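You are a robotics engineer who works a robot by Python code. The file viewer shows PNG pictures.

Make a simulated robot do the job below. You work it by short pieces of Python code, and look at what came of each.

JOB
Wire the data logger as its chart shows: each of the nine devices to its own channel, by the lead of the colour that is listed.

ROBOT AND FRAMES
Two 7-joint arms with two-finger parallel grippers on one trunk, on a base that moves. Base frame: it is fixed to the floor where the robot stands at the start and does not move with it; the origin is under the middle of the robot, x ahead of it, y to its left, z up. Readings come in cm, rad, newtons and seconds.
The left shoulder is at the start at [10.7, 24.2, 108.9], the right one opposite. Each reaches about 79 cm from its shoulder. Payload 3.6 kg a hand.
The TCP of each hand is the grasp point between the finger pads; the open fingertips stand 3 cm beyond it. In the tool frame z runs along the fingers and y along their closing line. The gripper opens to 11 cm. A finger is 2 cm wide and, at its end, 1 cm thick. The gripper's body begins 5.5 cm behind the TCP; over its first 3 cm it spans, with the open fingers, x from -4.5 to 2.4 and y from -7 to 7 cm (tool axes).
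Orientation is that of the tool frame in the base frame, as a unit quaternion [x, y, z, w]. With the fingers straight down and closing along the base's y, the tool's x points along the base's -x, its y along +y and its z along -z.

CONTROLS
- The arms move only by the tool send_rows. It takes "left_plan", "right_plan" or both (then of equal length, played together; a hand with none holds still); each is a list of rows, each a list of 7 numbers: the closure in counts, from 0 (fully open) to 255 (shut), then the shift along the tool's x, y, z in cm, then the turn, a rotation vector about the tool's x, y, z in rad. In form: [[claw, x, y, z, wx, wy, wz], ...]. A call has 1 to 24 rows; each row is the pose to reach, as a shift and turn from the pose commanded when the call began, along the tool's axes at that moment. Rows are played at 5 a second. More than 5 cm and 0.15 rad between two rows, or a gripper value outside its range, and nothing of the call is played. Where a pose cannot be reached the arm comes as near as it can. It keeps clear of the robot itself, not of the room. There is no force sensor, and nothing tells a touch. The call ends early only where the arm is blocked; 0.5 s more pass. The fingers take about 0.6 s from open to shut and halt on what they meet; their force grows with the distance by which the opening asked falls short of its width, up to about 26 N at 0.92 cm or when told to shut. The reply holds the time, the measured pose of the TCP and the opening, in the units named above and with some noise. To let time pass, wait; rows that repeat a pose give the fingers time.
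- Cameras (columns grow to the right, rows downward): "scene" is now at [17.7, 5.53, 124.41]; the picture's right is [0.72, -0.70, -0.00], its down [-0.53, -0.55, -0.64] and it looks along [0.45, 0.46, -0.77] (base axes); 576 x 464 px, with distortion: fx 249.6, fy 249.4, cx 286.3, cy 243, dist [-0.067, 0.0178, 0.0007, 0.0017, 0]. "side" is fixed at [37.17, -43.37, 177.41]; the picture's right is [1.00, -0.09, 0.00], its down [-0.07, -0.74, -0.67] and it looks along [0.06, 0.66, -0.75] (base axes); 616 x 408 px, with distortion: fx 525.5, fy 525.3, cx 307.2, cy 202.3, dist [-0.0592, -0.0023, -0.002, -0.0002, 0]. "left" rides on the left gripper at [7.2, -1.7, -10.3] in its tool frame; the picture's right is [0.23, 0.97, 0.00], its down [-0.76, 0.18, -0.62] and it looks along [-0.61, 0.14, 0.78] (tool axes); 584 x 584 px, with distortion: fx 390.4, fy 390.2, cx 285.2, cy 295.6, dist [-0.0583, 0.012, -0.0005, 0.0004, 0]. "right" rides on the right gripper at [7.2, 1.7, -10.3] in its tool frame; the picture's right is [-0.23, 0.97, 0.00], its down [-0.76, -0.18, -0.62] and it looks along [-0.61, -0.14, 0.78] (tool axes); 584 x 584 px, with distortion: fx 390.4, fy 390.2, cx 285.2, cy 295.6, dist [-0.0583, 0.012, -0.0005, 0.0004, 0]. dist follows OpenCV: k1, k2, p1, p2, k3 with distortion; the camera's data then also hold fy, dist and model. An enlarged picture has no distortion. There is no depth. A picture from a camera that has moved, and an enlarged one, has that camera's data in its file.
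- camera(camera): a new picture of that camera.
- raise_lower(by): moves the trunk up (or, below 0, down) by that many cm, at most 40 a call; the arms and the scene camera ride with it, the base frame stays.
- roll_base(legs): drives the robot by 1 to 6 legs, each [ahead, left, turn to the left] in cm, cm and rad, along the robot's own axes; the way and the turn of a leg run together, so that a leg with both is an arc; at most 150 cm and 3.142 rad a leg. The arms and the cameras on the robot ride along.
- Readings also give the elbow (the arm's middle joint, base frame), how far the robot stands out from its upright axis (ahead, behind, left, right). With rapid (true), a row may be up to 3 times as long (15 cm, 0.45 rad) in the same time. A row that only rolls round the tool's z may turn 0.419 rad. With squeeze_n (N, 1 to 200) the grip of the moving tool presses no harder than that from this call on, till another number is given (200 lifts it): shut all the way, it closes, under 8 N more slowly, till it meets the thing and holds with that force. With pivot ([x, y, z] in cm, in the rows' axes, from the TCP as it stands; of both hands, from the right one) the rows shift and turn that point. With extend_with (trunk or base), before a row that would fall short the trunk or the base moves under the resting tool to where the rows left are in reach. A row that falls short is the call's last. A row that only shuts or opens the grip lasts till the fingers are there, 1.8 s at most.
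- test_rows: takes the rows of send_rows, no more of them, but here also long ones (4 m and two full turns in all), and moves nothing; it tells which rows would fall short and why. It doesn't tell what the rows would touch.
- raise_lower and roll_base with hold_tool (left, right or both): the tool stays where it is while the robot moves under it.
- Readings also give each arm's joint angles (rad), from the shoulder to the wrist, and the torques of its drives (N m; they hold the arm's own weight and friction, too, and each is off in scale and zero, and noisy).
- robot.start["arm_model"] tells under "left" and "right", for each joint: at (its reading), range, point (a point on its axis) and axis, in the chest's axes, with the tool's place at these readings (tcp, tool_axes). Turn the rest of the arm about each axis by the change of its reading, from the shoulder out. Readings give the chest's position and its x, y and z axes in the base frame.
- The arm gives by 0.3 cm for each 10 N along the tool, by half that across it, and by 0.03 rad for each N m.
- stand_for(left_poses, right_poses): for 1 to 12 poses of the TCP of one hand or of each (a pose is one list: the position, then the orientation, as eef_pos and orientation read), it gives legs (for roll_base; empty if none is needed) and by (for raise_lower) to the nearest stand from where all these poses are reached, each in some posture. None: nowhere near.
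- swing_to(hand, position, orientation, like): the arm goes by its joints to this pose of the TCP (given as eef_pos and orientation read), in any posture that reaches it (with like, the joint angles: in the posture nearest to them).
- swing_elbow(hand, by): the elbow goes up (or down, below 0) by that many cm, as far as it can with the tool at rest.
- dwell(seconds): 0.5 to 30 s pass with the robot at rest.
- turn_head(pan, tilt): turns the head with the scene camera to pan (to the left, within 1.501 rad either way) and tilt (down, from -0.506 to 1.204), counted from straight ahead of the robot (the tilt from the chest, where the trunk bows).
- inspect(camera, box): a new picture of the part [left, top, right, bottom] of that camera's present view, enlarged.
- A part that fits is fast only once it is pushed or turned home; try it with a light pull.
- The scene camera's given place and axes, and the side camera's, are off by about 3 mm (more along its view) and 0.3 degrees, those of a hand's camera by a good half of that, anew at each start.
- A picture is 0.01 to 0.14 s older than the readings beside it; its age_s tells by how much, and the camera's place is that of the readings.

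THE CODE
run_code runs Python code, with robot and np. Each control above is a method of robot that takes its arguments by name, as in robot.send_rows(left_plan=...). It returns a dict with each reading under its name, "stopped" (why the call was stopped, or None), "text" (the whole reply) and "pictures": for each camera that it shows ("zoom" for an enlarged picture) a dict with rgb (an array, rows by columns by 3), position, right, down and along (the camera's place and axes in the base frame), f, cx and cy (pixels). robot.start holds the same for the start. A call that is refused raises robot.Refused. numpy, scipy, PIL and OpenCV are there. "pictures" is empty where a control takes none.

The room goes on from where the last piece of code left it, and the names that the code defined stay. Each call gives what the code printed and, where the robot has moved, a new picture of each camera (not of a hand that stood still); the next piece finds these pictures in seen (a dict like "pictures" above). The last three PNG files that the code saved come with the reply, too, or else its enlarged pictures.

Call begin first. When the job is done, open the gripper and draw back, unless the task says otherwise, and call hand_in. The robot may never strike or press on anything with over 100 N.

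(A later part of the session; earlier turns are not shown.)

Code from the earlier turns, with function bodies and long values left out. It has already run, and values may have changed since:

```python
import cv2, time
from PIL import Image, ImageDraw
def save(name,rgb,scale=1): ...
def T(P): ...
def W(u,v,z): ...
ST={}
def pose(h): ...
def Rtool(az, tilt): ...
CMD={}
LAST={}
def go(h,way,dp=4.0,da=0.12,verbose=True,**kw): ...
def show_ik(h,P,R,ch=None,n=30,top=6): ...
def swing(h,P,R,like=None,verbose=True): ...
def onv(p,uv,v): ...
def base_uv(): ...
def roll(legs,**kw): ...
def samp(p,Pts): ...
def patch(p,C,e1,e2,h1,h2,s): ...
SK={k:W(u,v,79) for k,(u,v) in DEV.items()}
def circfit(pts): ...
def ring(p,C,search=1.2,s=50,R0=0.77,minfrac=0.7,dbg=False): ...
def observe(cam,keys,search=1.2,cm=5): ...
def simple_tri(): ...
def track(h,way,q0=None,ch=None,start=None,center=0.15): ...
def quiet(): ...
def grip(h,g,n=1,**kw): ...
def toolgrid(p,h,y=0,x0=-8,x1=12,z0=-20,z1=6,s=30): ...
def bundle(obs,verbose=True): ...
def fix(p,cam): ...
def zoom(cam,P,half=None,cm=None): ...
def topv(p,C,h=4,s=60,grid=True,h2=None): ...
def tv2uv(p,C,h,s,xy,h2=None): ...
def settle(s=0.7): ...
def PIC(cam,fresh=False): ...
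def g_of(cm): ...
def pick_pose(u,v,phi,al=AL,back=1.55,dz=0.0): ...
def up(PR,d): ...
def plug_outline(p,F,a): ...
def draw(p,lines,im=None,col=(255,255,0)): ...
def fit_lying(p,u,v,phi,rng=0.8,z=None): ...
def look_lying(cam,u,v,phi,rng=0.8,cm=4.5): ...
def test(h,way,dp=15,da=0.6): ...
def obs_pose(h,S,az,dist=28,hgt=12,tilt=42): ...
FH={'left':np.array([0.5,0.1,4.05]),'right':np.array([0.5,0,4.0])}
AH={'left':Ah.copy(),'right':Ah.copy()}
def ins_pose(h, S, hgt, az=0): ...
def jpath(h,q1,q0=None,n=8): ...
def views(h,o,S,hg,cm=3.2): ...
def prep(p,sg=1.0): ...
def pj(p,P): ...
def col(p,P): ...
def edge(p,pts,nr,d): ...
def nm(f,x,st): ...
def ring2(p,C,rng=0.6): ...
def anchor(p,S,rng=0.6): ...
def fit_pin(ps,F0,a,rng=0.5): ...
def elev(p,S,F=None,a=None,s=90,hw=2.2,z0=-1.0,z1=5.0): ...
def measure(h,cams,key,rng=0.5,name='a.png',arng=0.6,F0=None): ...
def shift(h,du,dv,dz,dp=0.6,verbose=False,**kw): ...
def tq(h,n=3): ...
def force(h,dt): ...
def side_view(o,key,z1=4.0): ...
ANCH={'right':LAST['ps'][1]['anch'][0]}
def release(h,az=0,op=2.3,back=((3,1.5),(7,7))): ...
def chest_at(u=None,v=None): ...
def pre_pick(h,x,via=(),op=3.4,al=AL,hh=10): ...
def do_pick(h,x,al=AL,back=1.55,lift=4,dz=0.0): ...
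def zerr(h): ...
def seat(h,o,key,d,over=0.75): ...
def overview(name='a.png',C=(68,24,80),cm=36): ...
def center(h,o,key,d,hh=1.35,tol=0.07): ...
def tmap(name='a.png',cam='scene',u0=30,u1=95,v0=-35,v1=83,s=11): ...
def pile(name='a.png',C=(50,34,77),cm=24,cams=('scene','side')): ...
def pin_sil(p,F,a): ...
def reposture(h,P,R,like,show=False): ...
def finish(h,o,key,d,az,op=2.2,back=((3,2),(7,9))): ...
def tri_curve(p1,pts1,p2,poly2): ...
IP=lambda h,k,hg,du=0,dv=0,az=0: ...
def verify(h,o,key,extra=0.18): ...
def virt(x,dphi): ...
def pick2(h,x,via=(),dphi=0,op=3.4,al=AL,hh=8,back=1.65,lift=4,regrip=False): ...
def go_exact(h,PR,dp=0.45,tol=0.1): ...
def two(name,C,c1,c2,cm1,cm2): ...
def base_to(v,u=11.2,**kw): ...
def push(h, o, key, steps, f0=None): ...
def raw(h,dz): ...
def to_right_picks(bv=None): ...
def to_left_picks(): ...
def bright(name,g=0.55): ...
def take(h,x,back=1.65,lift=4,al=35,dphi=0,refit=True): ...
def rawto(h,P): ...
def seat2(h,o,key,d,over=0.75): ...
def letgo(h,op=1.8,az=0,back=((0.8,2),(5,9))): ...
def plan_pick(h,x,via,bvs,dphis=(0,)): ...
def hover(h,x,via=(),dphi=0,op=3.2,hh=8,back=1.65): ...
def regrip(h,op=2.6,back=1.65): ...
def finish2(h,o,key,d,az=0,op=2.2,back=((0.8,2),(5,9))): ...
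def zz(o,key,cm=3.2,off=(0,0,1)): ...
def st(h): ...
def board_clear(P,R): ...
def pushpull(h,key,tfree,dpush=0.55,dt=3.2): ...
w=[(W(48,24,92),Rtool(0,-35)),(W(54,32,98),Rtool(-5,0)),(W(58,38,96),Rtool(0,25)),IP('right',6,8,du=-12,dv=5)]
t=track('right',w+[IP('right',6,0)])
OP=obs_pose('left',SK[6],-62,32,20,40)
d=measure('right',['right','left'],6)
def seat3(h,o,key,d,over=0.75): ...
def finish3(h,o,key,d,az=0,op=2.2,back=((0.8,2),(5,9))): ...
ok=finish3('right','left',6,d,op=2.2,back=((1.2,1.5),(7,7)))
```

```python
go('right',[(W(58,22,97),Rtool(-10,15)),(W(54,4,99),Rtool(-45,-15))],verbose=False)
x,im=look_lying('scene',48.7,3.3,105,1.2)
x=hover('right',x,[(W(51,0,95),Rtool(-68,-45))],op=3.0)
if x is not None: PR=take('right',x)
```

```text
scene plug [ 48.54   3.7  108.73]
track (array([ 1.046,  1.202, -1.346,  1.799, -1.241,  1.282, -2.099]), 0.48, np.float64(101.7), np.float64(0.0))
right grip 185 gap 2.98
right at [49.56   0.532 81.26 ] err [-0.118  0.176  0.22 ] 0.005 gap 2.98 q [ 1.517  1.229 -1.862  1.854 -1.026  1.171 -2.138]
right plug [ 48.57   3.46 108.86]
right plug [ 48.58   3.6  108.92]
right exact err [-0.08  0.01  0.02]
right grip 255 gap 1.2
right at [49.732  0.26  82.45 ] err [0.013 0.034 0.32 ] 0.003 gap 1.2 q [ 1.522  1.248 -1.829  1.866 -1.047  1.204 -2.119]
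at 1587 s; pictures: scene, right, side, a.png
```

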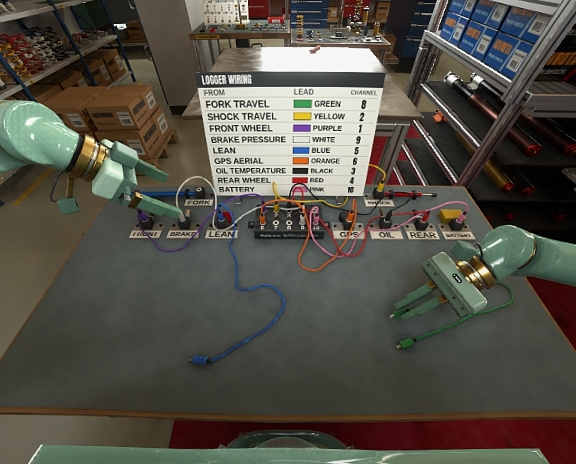

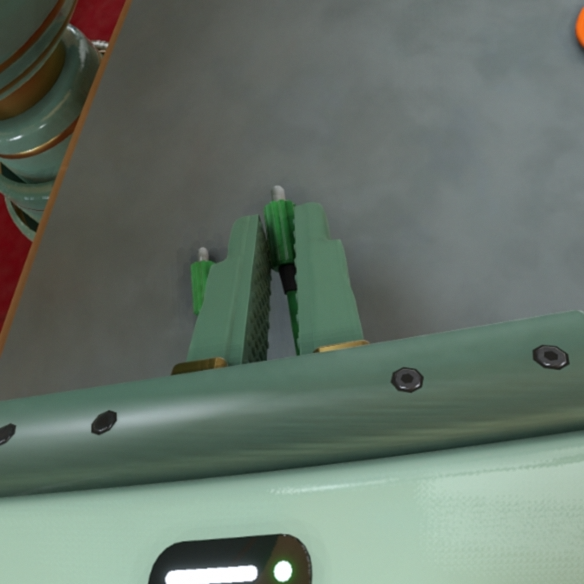

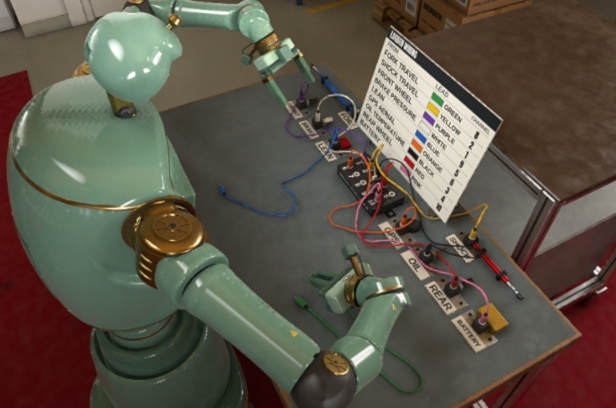

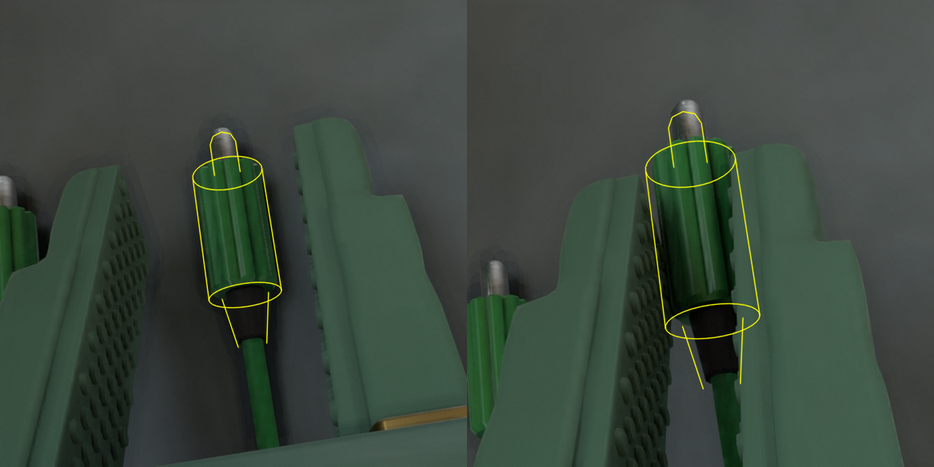

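```python
FH['right']=FH['right']+0.08*AH['right']
w=[(W(50,0,100),Rtool(-70,-60)),(W(50,2,125),Rtool(-70,-80)),(W(48,6,147),Rtool(-68,-88))]
w2=[(W(43,18,147),Rtool(-60,-88))]
w3=[(W(44,19,139),Rtool(-60,-88)),(W(52,23,135),Rtool(-55,-75)),(W(61,28,128),Rtool(-50,-50)),(W(62,28,112),Rtool(-35,-10)),(W(58,26,96),Rtool(-5,25))]
for ww in (w,w+w2,w+w2+w3[:3],w+w2+w3): print(track('right',ww))
go('left',(W(62,64,104),Rtool(-70,25)),verbose=False)
if track('right',w+w2)[3]<0.3:
    go('right',w[:1],dp=2,verbose=False);go('right',w[1:],dp=1.2);go('right',w2,dp=1.0)
    robot.dwell(seconds=5)
    settle();two('a.png',(44,12,82),'scene','side',17,20)
```

```text
(array([ 2.197,  0.725, -0.79 ,  1.299, -0.768,  1.698, -0.976]), 0.52, np.float64(106.8), np.float64(0.0))
(array([ 2.163,  0.481, -0.724,  1.478, -0.742,  1.377, -0.781]), 0.52, np.float64(106.8), np.float64(0.0))
(array([ 2.315, -0.04 , -1.47 ,  0.507, -1.388,  2.487, -2.199]), 0.36, np.float64(106.8), np.float64(0.0))
(array([ 2.242,  0.107, -1.9  ,  1.924, -2.12 ,  1.545, -1.682]), 0.36, np.float64(106.8), np.float64(0.0))
right at [ 47.905   6.127 147.3  ] err [-0.095  0.127  0.3  ] 0.008 gap 1.2 q [ 2.443  0.843 -1.269  1.312 -0.429  1.66  -1.201]
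right at [ 42.796  18.047 147.46 ] err [-0.204  0.047  0.46 ] 0.004 gap 1.2 q [ 2.464  0.656 -1.255  1.487 -0.229  1.326 -1.127]
at 1610 s; pictures: scene, right, left, side, a.png
```

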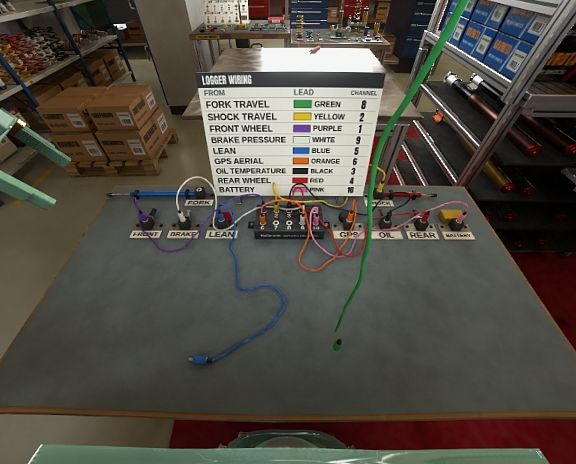

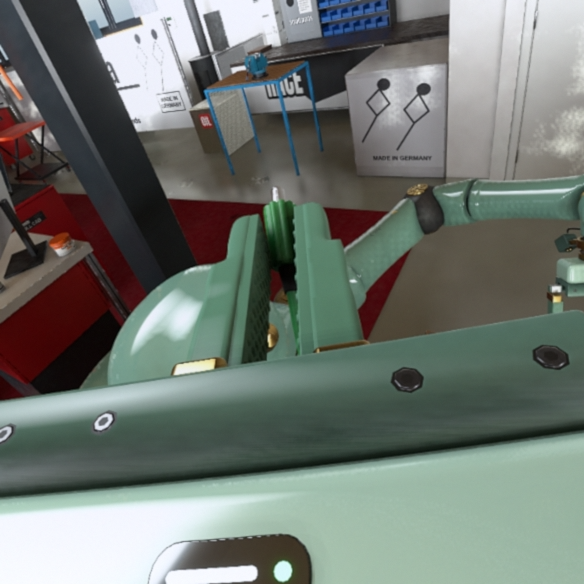

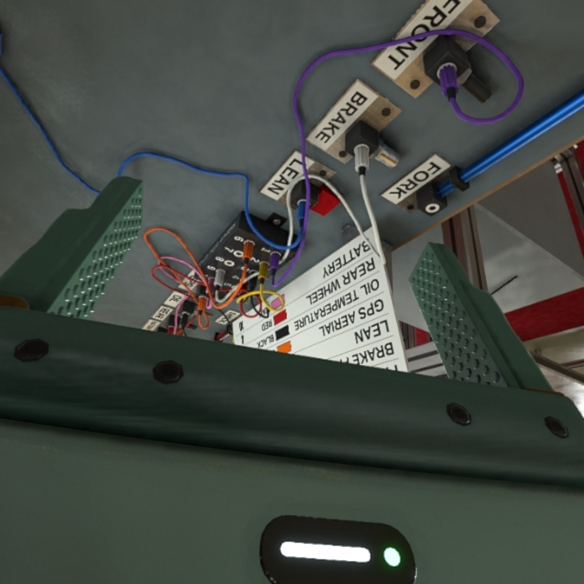

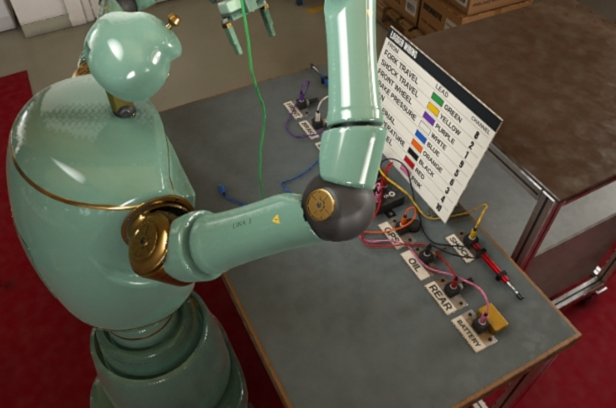

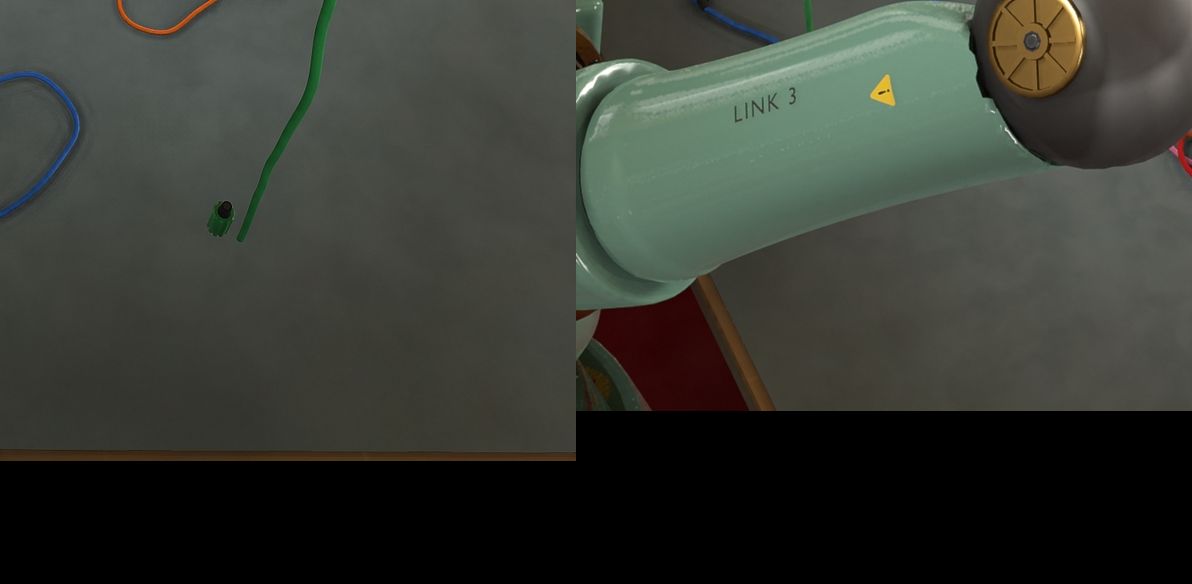

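```python
w3=[(W(44,19,139),Rtool(-60,-88)),(W(52,25,135),Rtool(-60,-78)),(W(62,34,127),Rtool(-62,-62))]
w4=[(W(60,30,112),Rtool(-40,-15)),(W(56,26,96),Rtool(-5,22))]
t=track('right',w3+w4);print(t,track('right',w3))
if t[3]<0.3:
    go('right',w3,dp=1.3)
    settle();two('a.png',(46,16,78),'scene','side',13,20)
```

```text
(array([ 2.237,  0.118, -1.875,  1.96 , -2.078,  1.557, -1.674]), 0.42, np.float64(121.3), np.float64(0.0)) (array([ 2.175,  0.023, -1.306,  0.764, -1.079,  1.842, -1.598]), 0.42, np.float64(121.3), np.float64(0.0))
right at [ 62.015  33.888 127.35 ] err [ 0.015 -0.112  0.35 ] 0.006 gap 1.2 q [ 2.29   0.038 -1.602  0.77  -0.754  1.782 -1.684]
at 1621 s; pictures: scene, right, side, a.png
```

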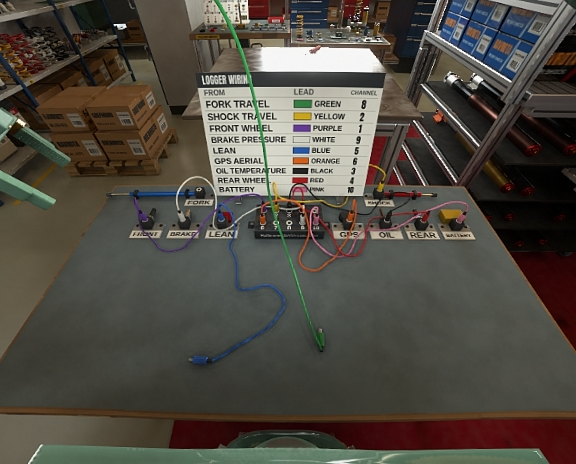

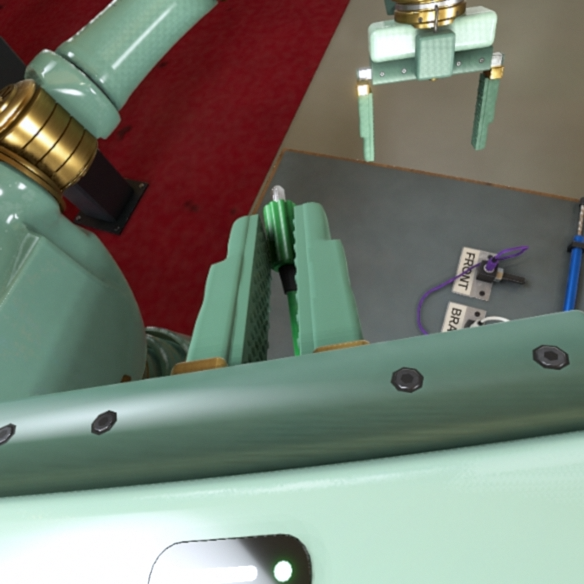

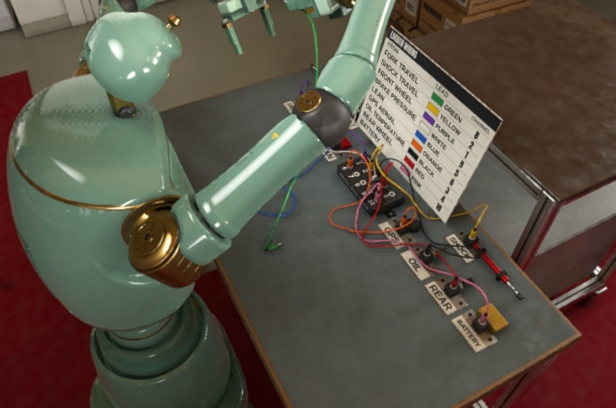

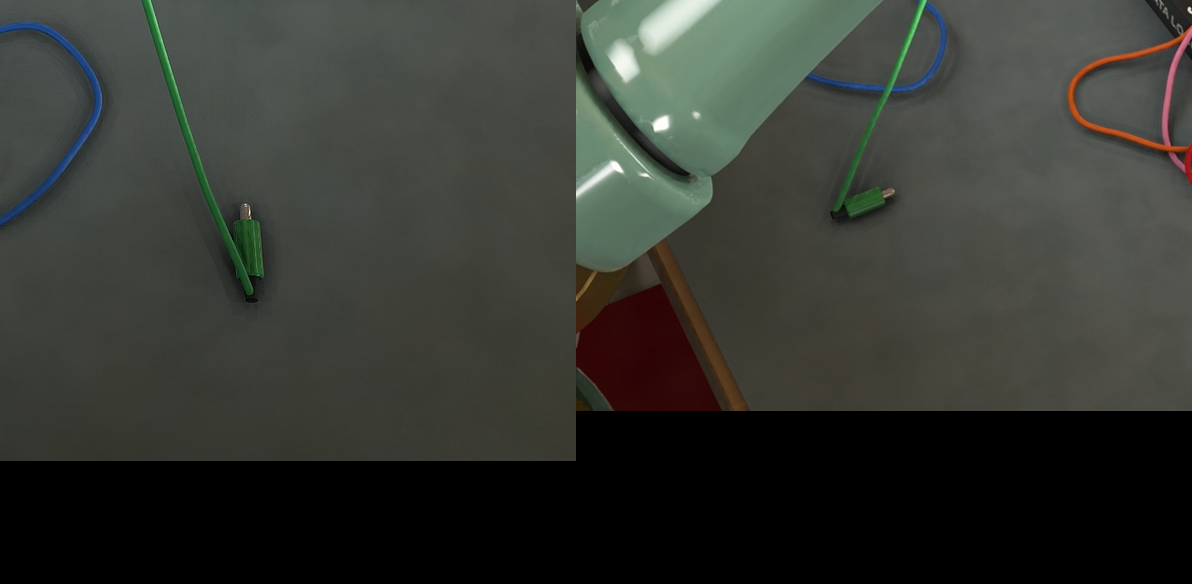

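```python
go('left',(W(58,78,106),Rtool(-75,20)),verbose=False)
w=[(W(58,44,124),Rtool(-72,-68)),(W(57,54,121),Rtool(-78,-70))]
t=track('right',w);print(t)
if t[3]<0.3:
    go('right',w,dp=1.0)
    settle();two('a.png',(46,20,78),'scene','side',13,20)
```

```text
(array([ 2.099, -0.262, -1.395,  0.935, -0.9  ,  0.921, -1.002]), 0.14, np.float64(120.0), np.float64(0.0))
right at [ 56.956  53.902 121.28 ] err [-0.044 -0.098  0.28 ] 0.004 gap 1.2 q [ 2.197 -0.246 -1.566  0.951 -0.597  0.85  -1.108]
at 1629 s; pictures: scene, right, left, side, a.png
```

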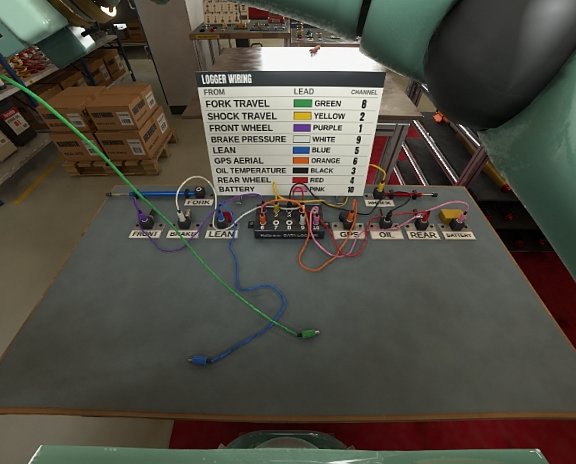

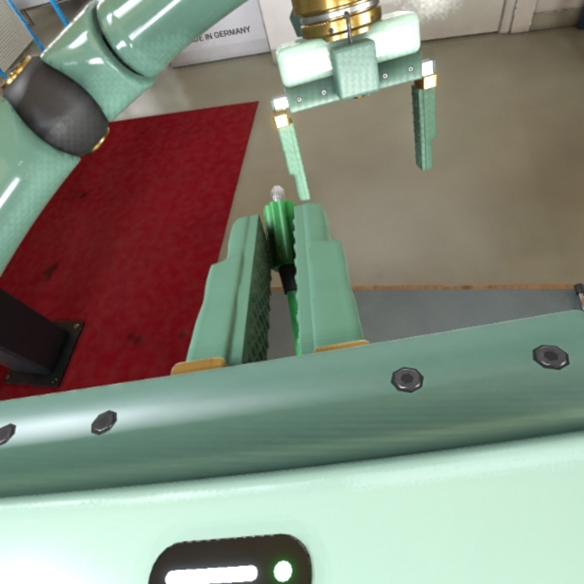

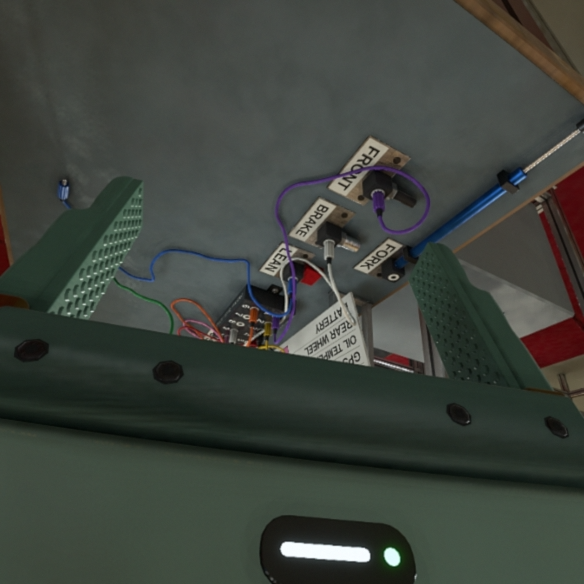

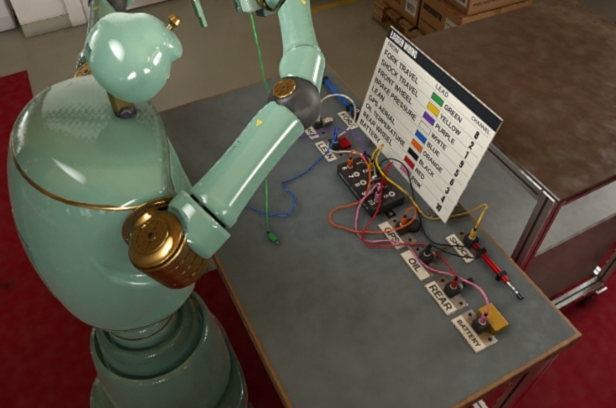

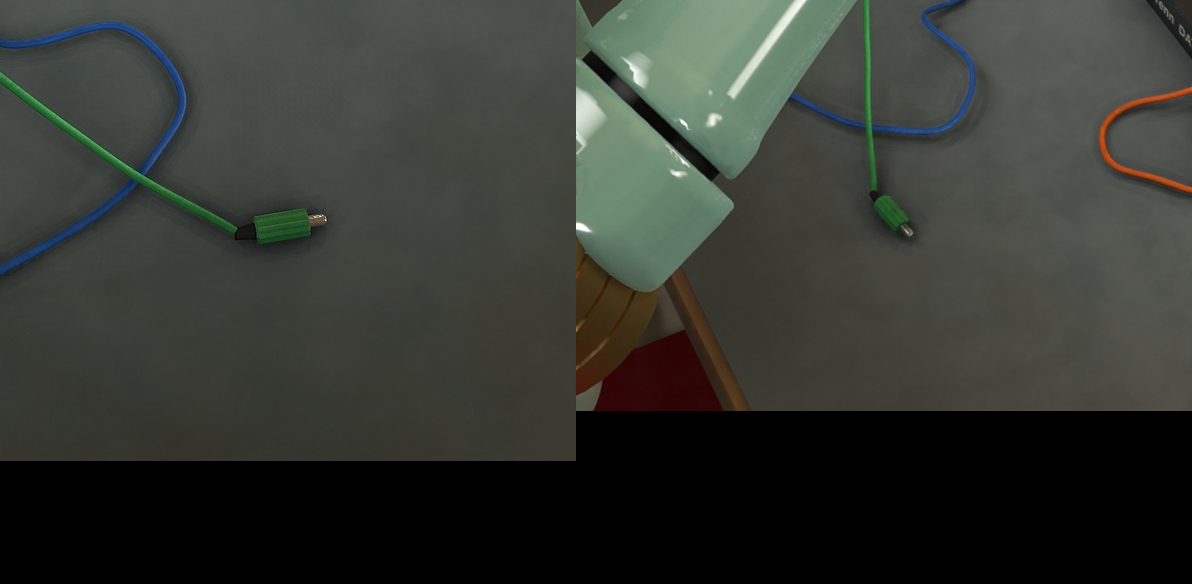

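```python
w=[(W(60,44,118),Rtool(-65,-50)),(W(60,34,108),Rtool(-35,-5)),(W(58,28,96),Rtool(-5,25)),IP('right',8,6,du=-12,dv=1.5)]
t=track('right',w+[IP('right',8,0)]);print(t)
if t[3]<0.3:
    go('right',w,dp=1.8)
    OP=obs_pose('left',SK[8],-56,32,20,40);print(T(OP[0]),track('left',[OP]))
    go('left',OP)
    settle();two('a.png',(70,24,83),'left','right',11,10);bright('a.png',0.8)
```

```text
(array([ 1.927,  0.079, -2.138,  1.506, -2.426,  1.185, -1.733]), 0.19, np.float64(113.1), np.float64(0.0))
right at [59.951 25.479 89.58 ] err [-0.154  0.042  0.376] 0.005 gap 1.2 q [ 2.398 -0.129 -2.313  1.969 -2.208  1.061 -1.199]
[64.297 41.355 96.208] (array([ 1.5  ,  1.014, -1.207,  2.039, -2.002,  1.223,  2.81 ]), 0.19, np.float64(106.2), np.float64(0.0))
left at [64.375 41.492 96.32 ] err [0.078 0.137 0.112] 0.005 gap 10.93 q [ 1.817  1.047 -1.587  2.047 -1.854  1.014  2.896]
at 1639 s; pictures: scene, right, left, side, a.png
```

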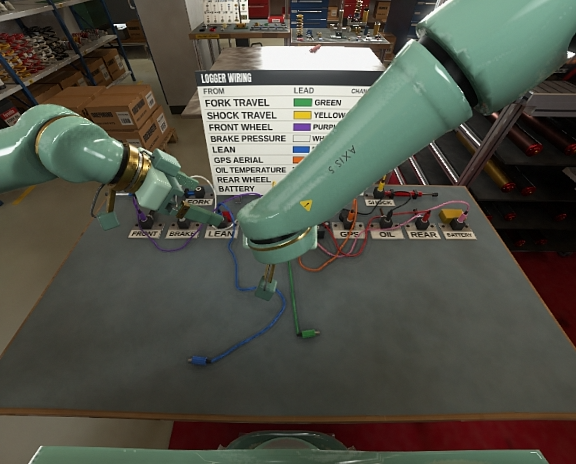

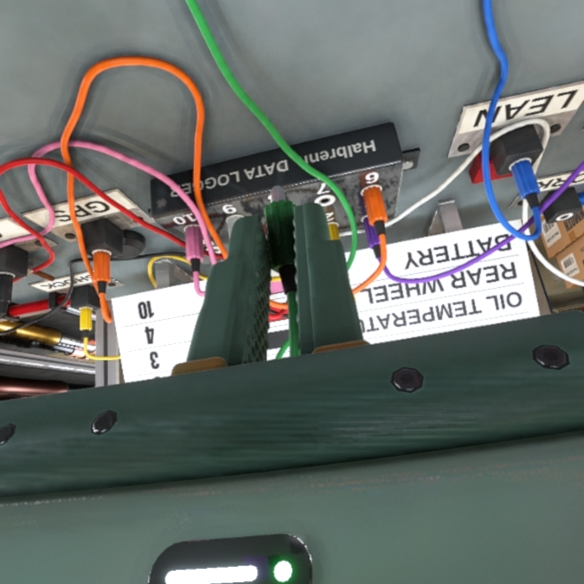

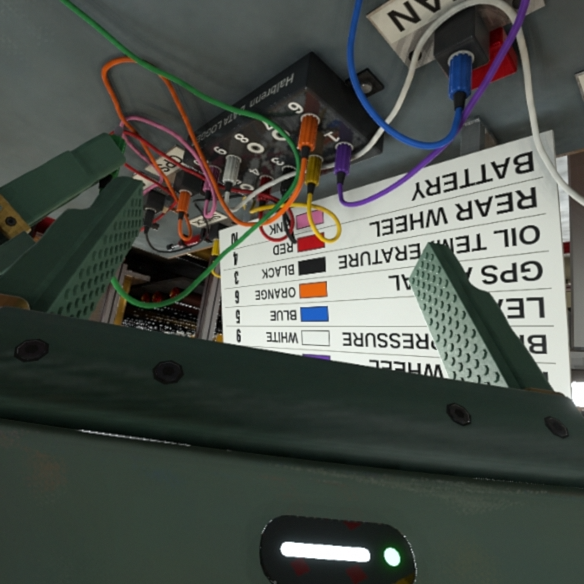

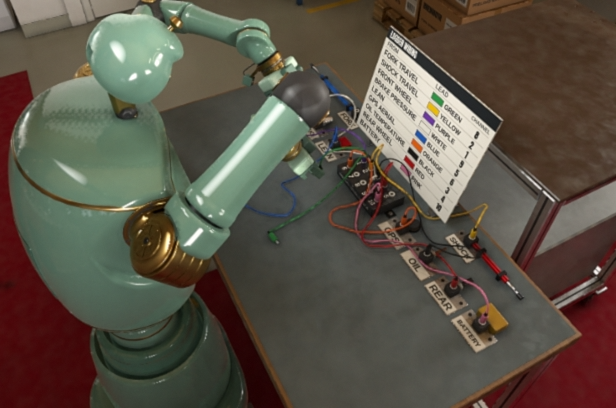

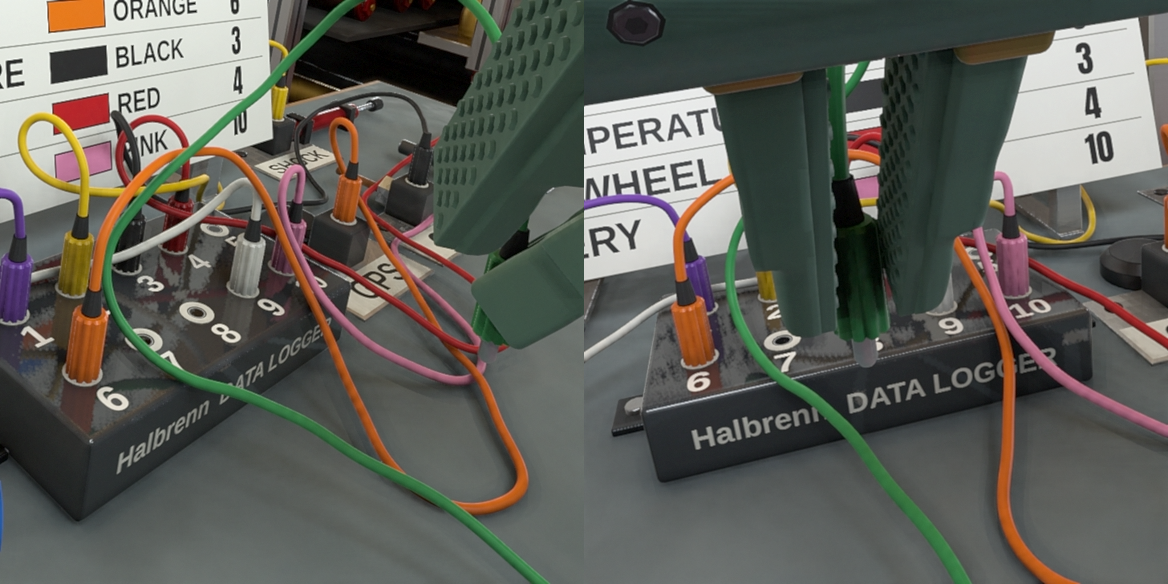

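```python
go('right',[IP('right',8,3.5,du=-8,dv=0.5),IP('right',8,2.2,du=-3.5,dv=0.2)],dp=0.7)
settle();two('a.png',(73,24,84),'left','right',9,8);bright('a.png',0.8)
```

```text
right at [68.484 24.14  85.84 ] err [-0.121  0.004  0.436] 0.003 gap 1.2 q [ 2.18  -0.038 -2.347  1.677 -2.244  1.016 -1.45 ]
at 1642 s; pictures: scene, right, side, a.png
```

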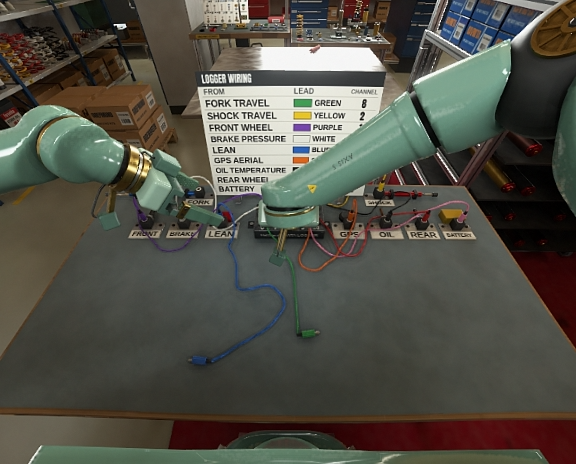

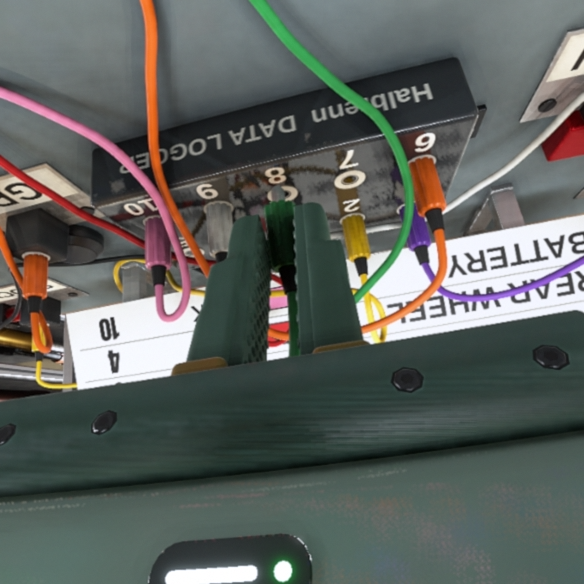

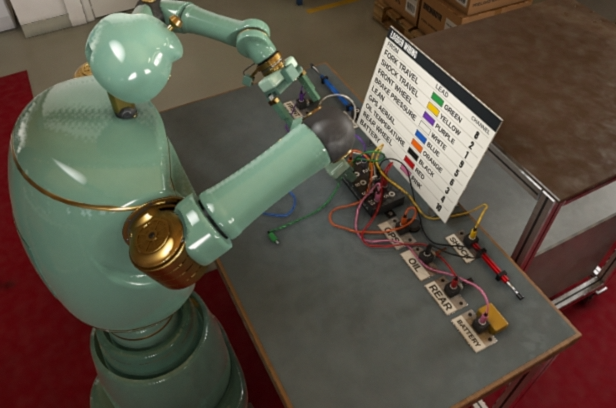

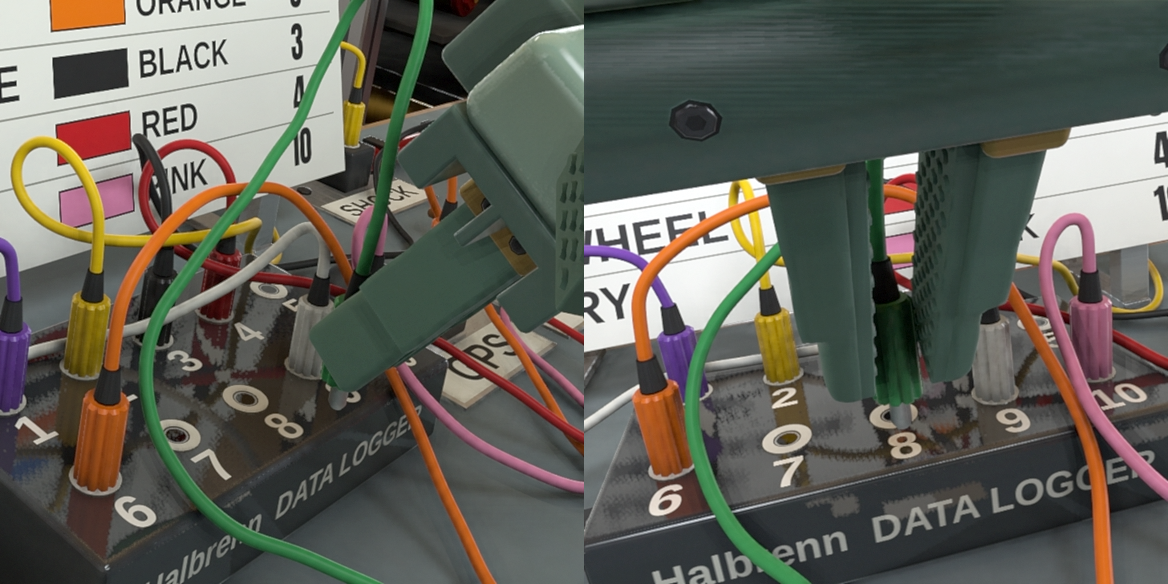

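```python
go('right',[IP('right',8,1.8,du=-1.0),IP('right',8,1.7,du=0.1)],dp=0.5)
d=measure('right',['right','left'],8);bright('a.png',0.75)
```

```text
right at [72.258 24.116 85.29 ] err [0.052 0.18  0.386] 0.003 gap 1.2 q [ 2.087 -0.01  -2.307  1.517 -2.22   1.011 -1.614]
offset [0.17 0.01 2.21] score 1.35 model [0.14 0.18 2.09] anch [(array([0.03, 0.1 , 0.  ]), np.float64(1.002), np.float64(2.35)), (array([ 0.09, -0.04,  0.  ]), np.float64(0.991), np.float64(2.21))]
at 1645 s; pictures: scene, right, side, a.png
```

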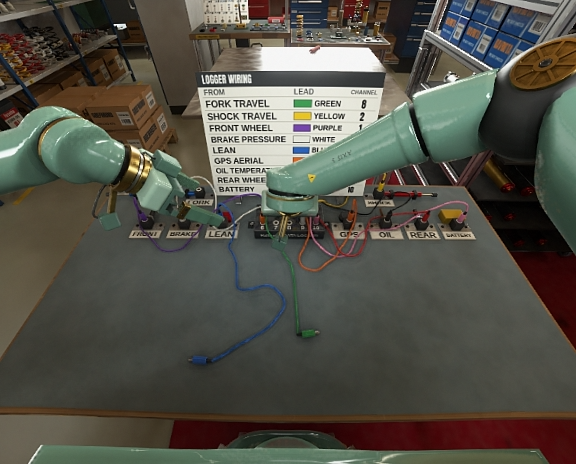

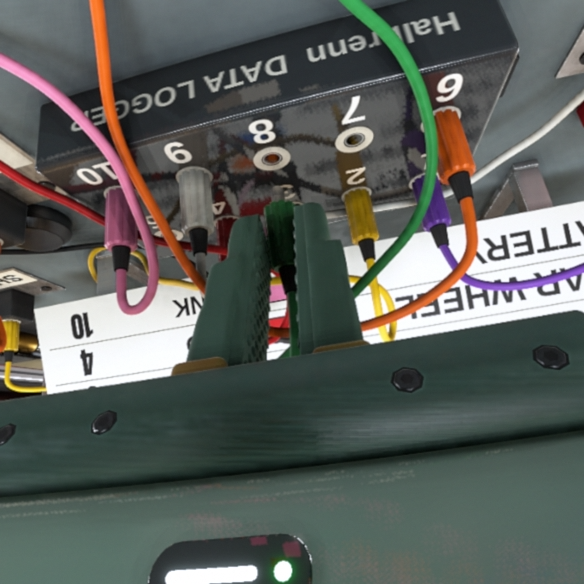

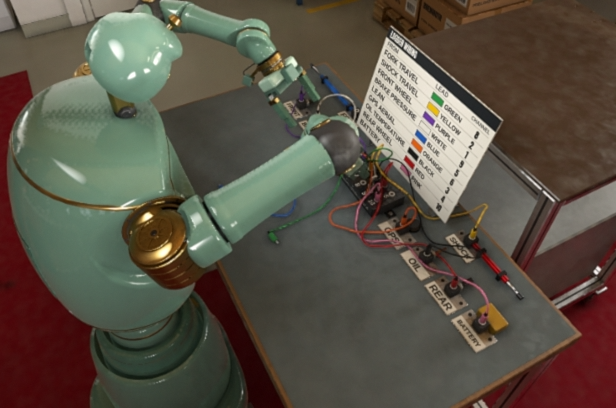

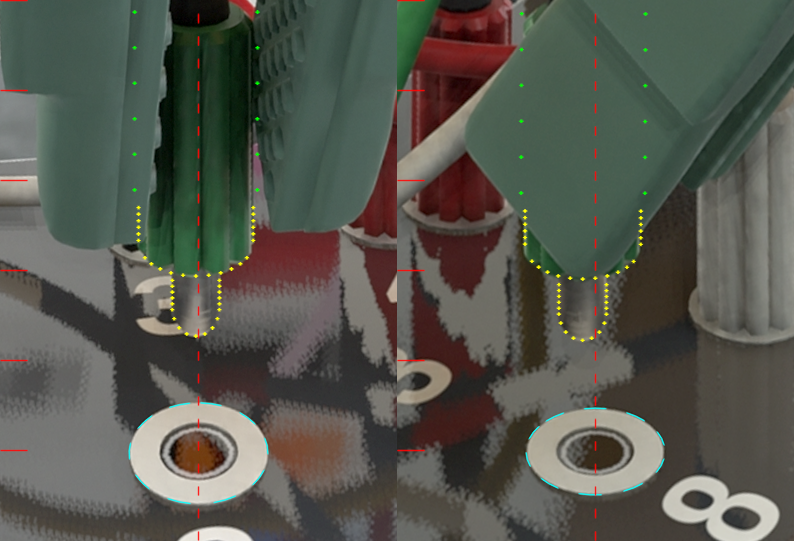

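```python
ok=finish3('right','left',8,d,op=1.9,back=((1.5,1.3),(8,5),(14,9)));print(ok)
```

```text
offset [0.05 0.02 1.4 ] score 1.25 model [-0.01  0.16  1.21] anch [(array([ 0.1 , -0.12,  0.  ]), np.float64(0.994), np.float64(1.97)), (array([ 0.09, -0.03,  0.  ]), np.float64(0.99), np.float64(1.82))]
 asked 0.40 face at 0.77 gap 1.20 dtorque -3.0
 asked -0.55 face at 0.08 gap 1.20 dtorque -5.8
 asked -0.75 face at 0.07 gap 1.20 dtorque -7.7
 asked 0.35 face at 0.11 gap 1.20 dtorque 2.0
 asked -0.75 face at 0.06 gap 1.20 dtorque -8.5
 asked 0.02 face at 0.09 gap 1.20 dtorque -0.1
SEATED
right grip 210 gap 1.96
right at [58.024 24.078 91.87 ] err [0.021 0.163 0.21 ] 0.005 gap 1.96 q [ 2.339  0.04  -2.15   2.093 -2.325  1.321 -1.344]
True
at 1662 s; pictures: scene, right, side, b.png, a.png
```

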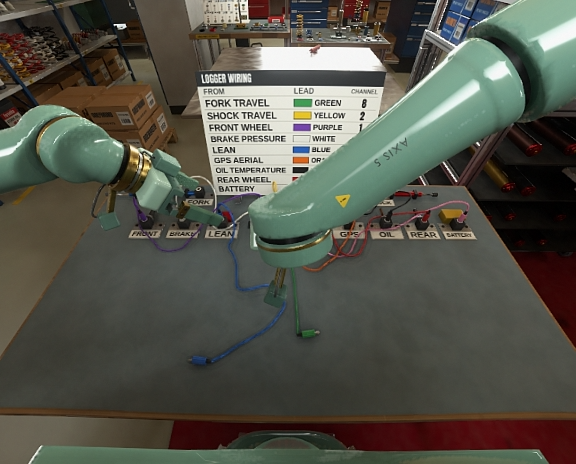

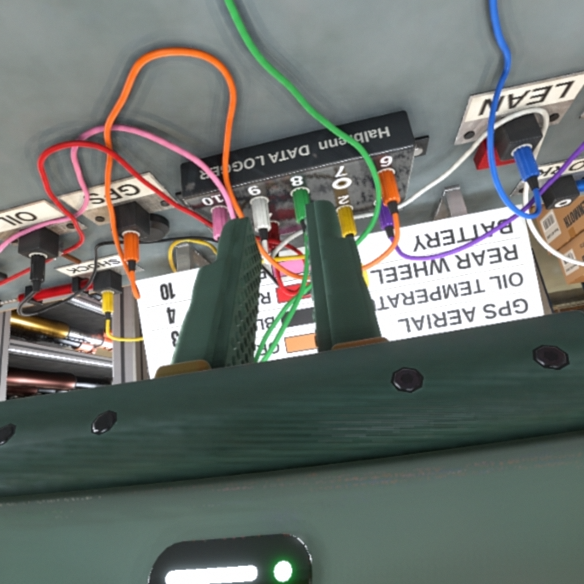

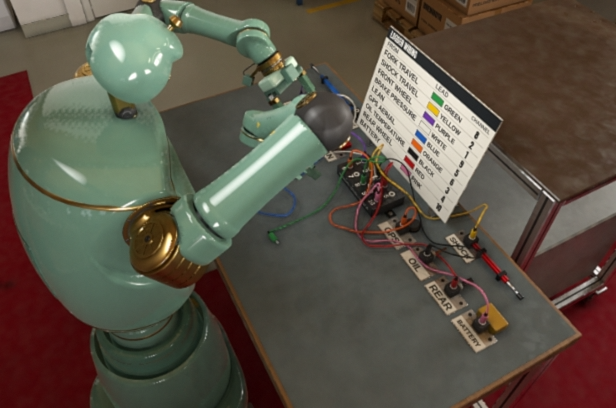

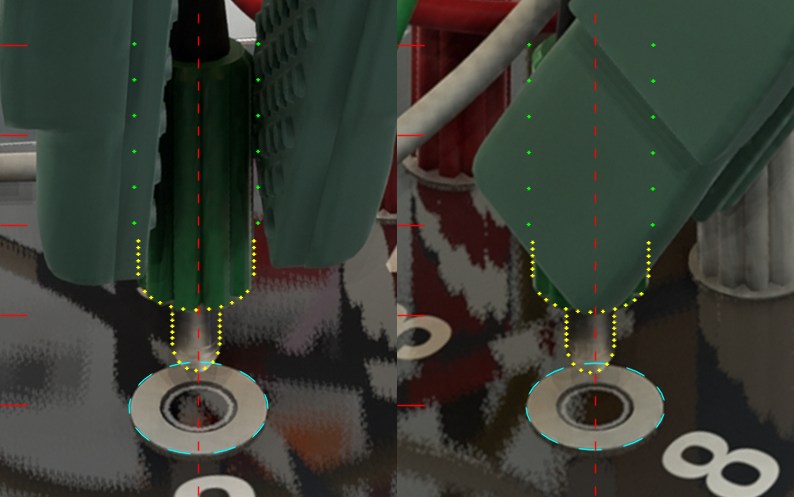

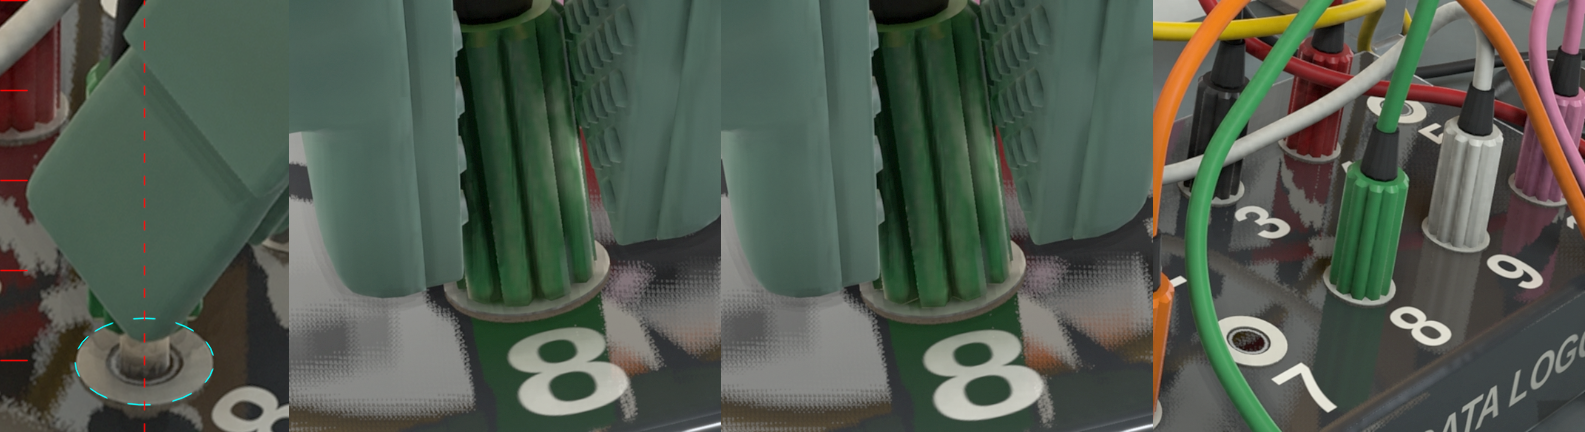

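```python
go('left',(W(60,58,106),Rtool(-72,20)),verbose=False)
go('right',(W(57,8,102),Rtool(-10,15)),verbose=False)
to_left_picks()
tmap()
OP=obs_pose('right',SK[5],72,30,19,40);print(T(OP[0]),track('right',[up(OP,3),OP]))
go('right',[up(OP,3),OP]);settle()
two('b.png',(78,17.5,83),'right','scene',7,8);bright('b.png',0.8)
two('c.png',(82,52,84),'side','scene',12,12);bright('c.png',0.8)
```

```text
right grip 0 gap 10.99
goal [ 2.131  1.292 -1.564  1.789 -1.99   2.151  1.563] 0.0 margin 0.71
tcp range [ 58. -14. 104.] [ 59.  -6. 105.]
right at [ 58.104 -13.773 104.91 ] err [ 0.104  0.038 -0.09 ] 0.005 q [ 2.154  1.297 -1.571  1.798 -1.983  2.157  1.566] t 1670.9
goal [ 2.28   1.002 -1.782  1.94  -1.949  2.043 -2.21 ] 0.0 margin 0.57
tcp range [ 58.  52. 103.] [ 60.  58. 105.]
left at [ 57.966  52.183 102.98 ] err [-0.034 -0.006 -0.02 ] 0.002 q [ 2.278  1.007 -1.785  1.948 -1.948  2.033 -2.203] t 1676.0
[74.544 -0.344 95.208] (array([ 1.667,  0.878, -1.366,  1.341, -1.549,  1.388,  1.86 ]), 0.77, np.float64(107.8), np.float64(0.0))
right at [74.486 -0.415 95.27 ] err [-0.058 -0.071  0.062] 0.003 gap 10.99 q [ 1.648  0.88  -1.346  1.347 -1.564  1.395  1.861]
at 1679 s; pictures: scene, right, left, side, a.png, b.png, c.png
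```

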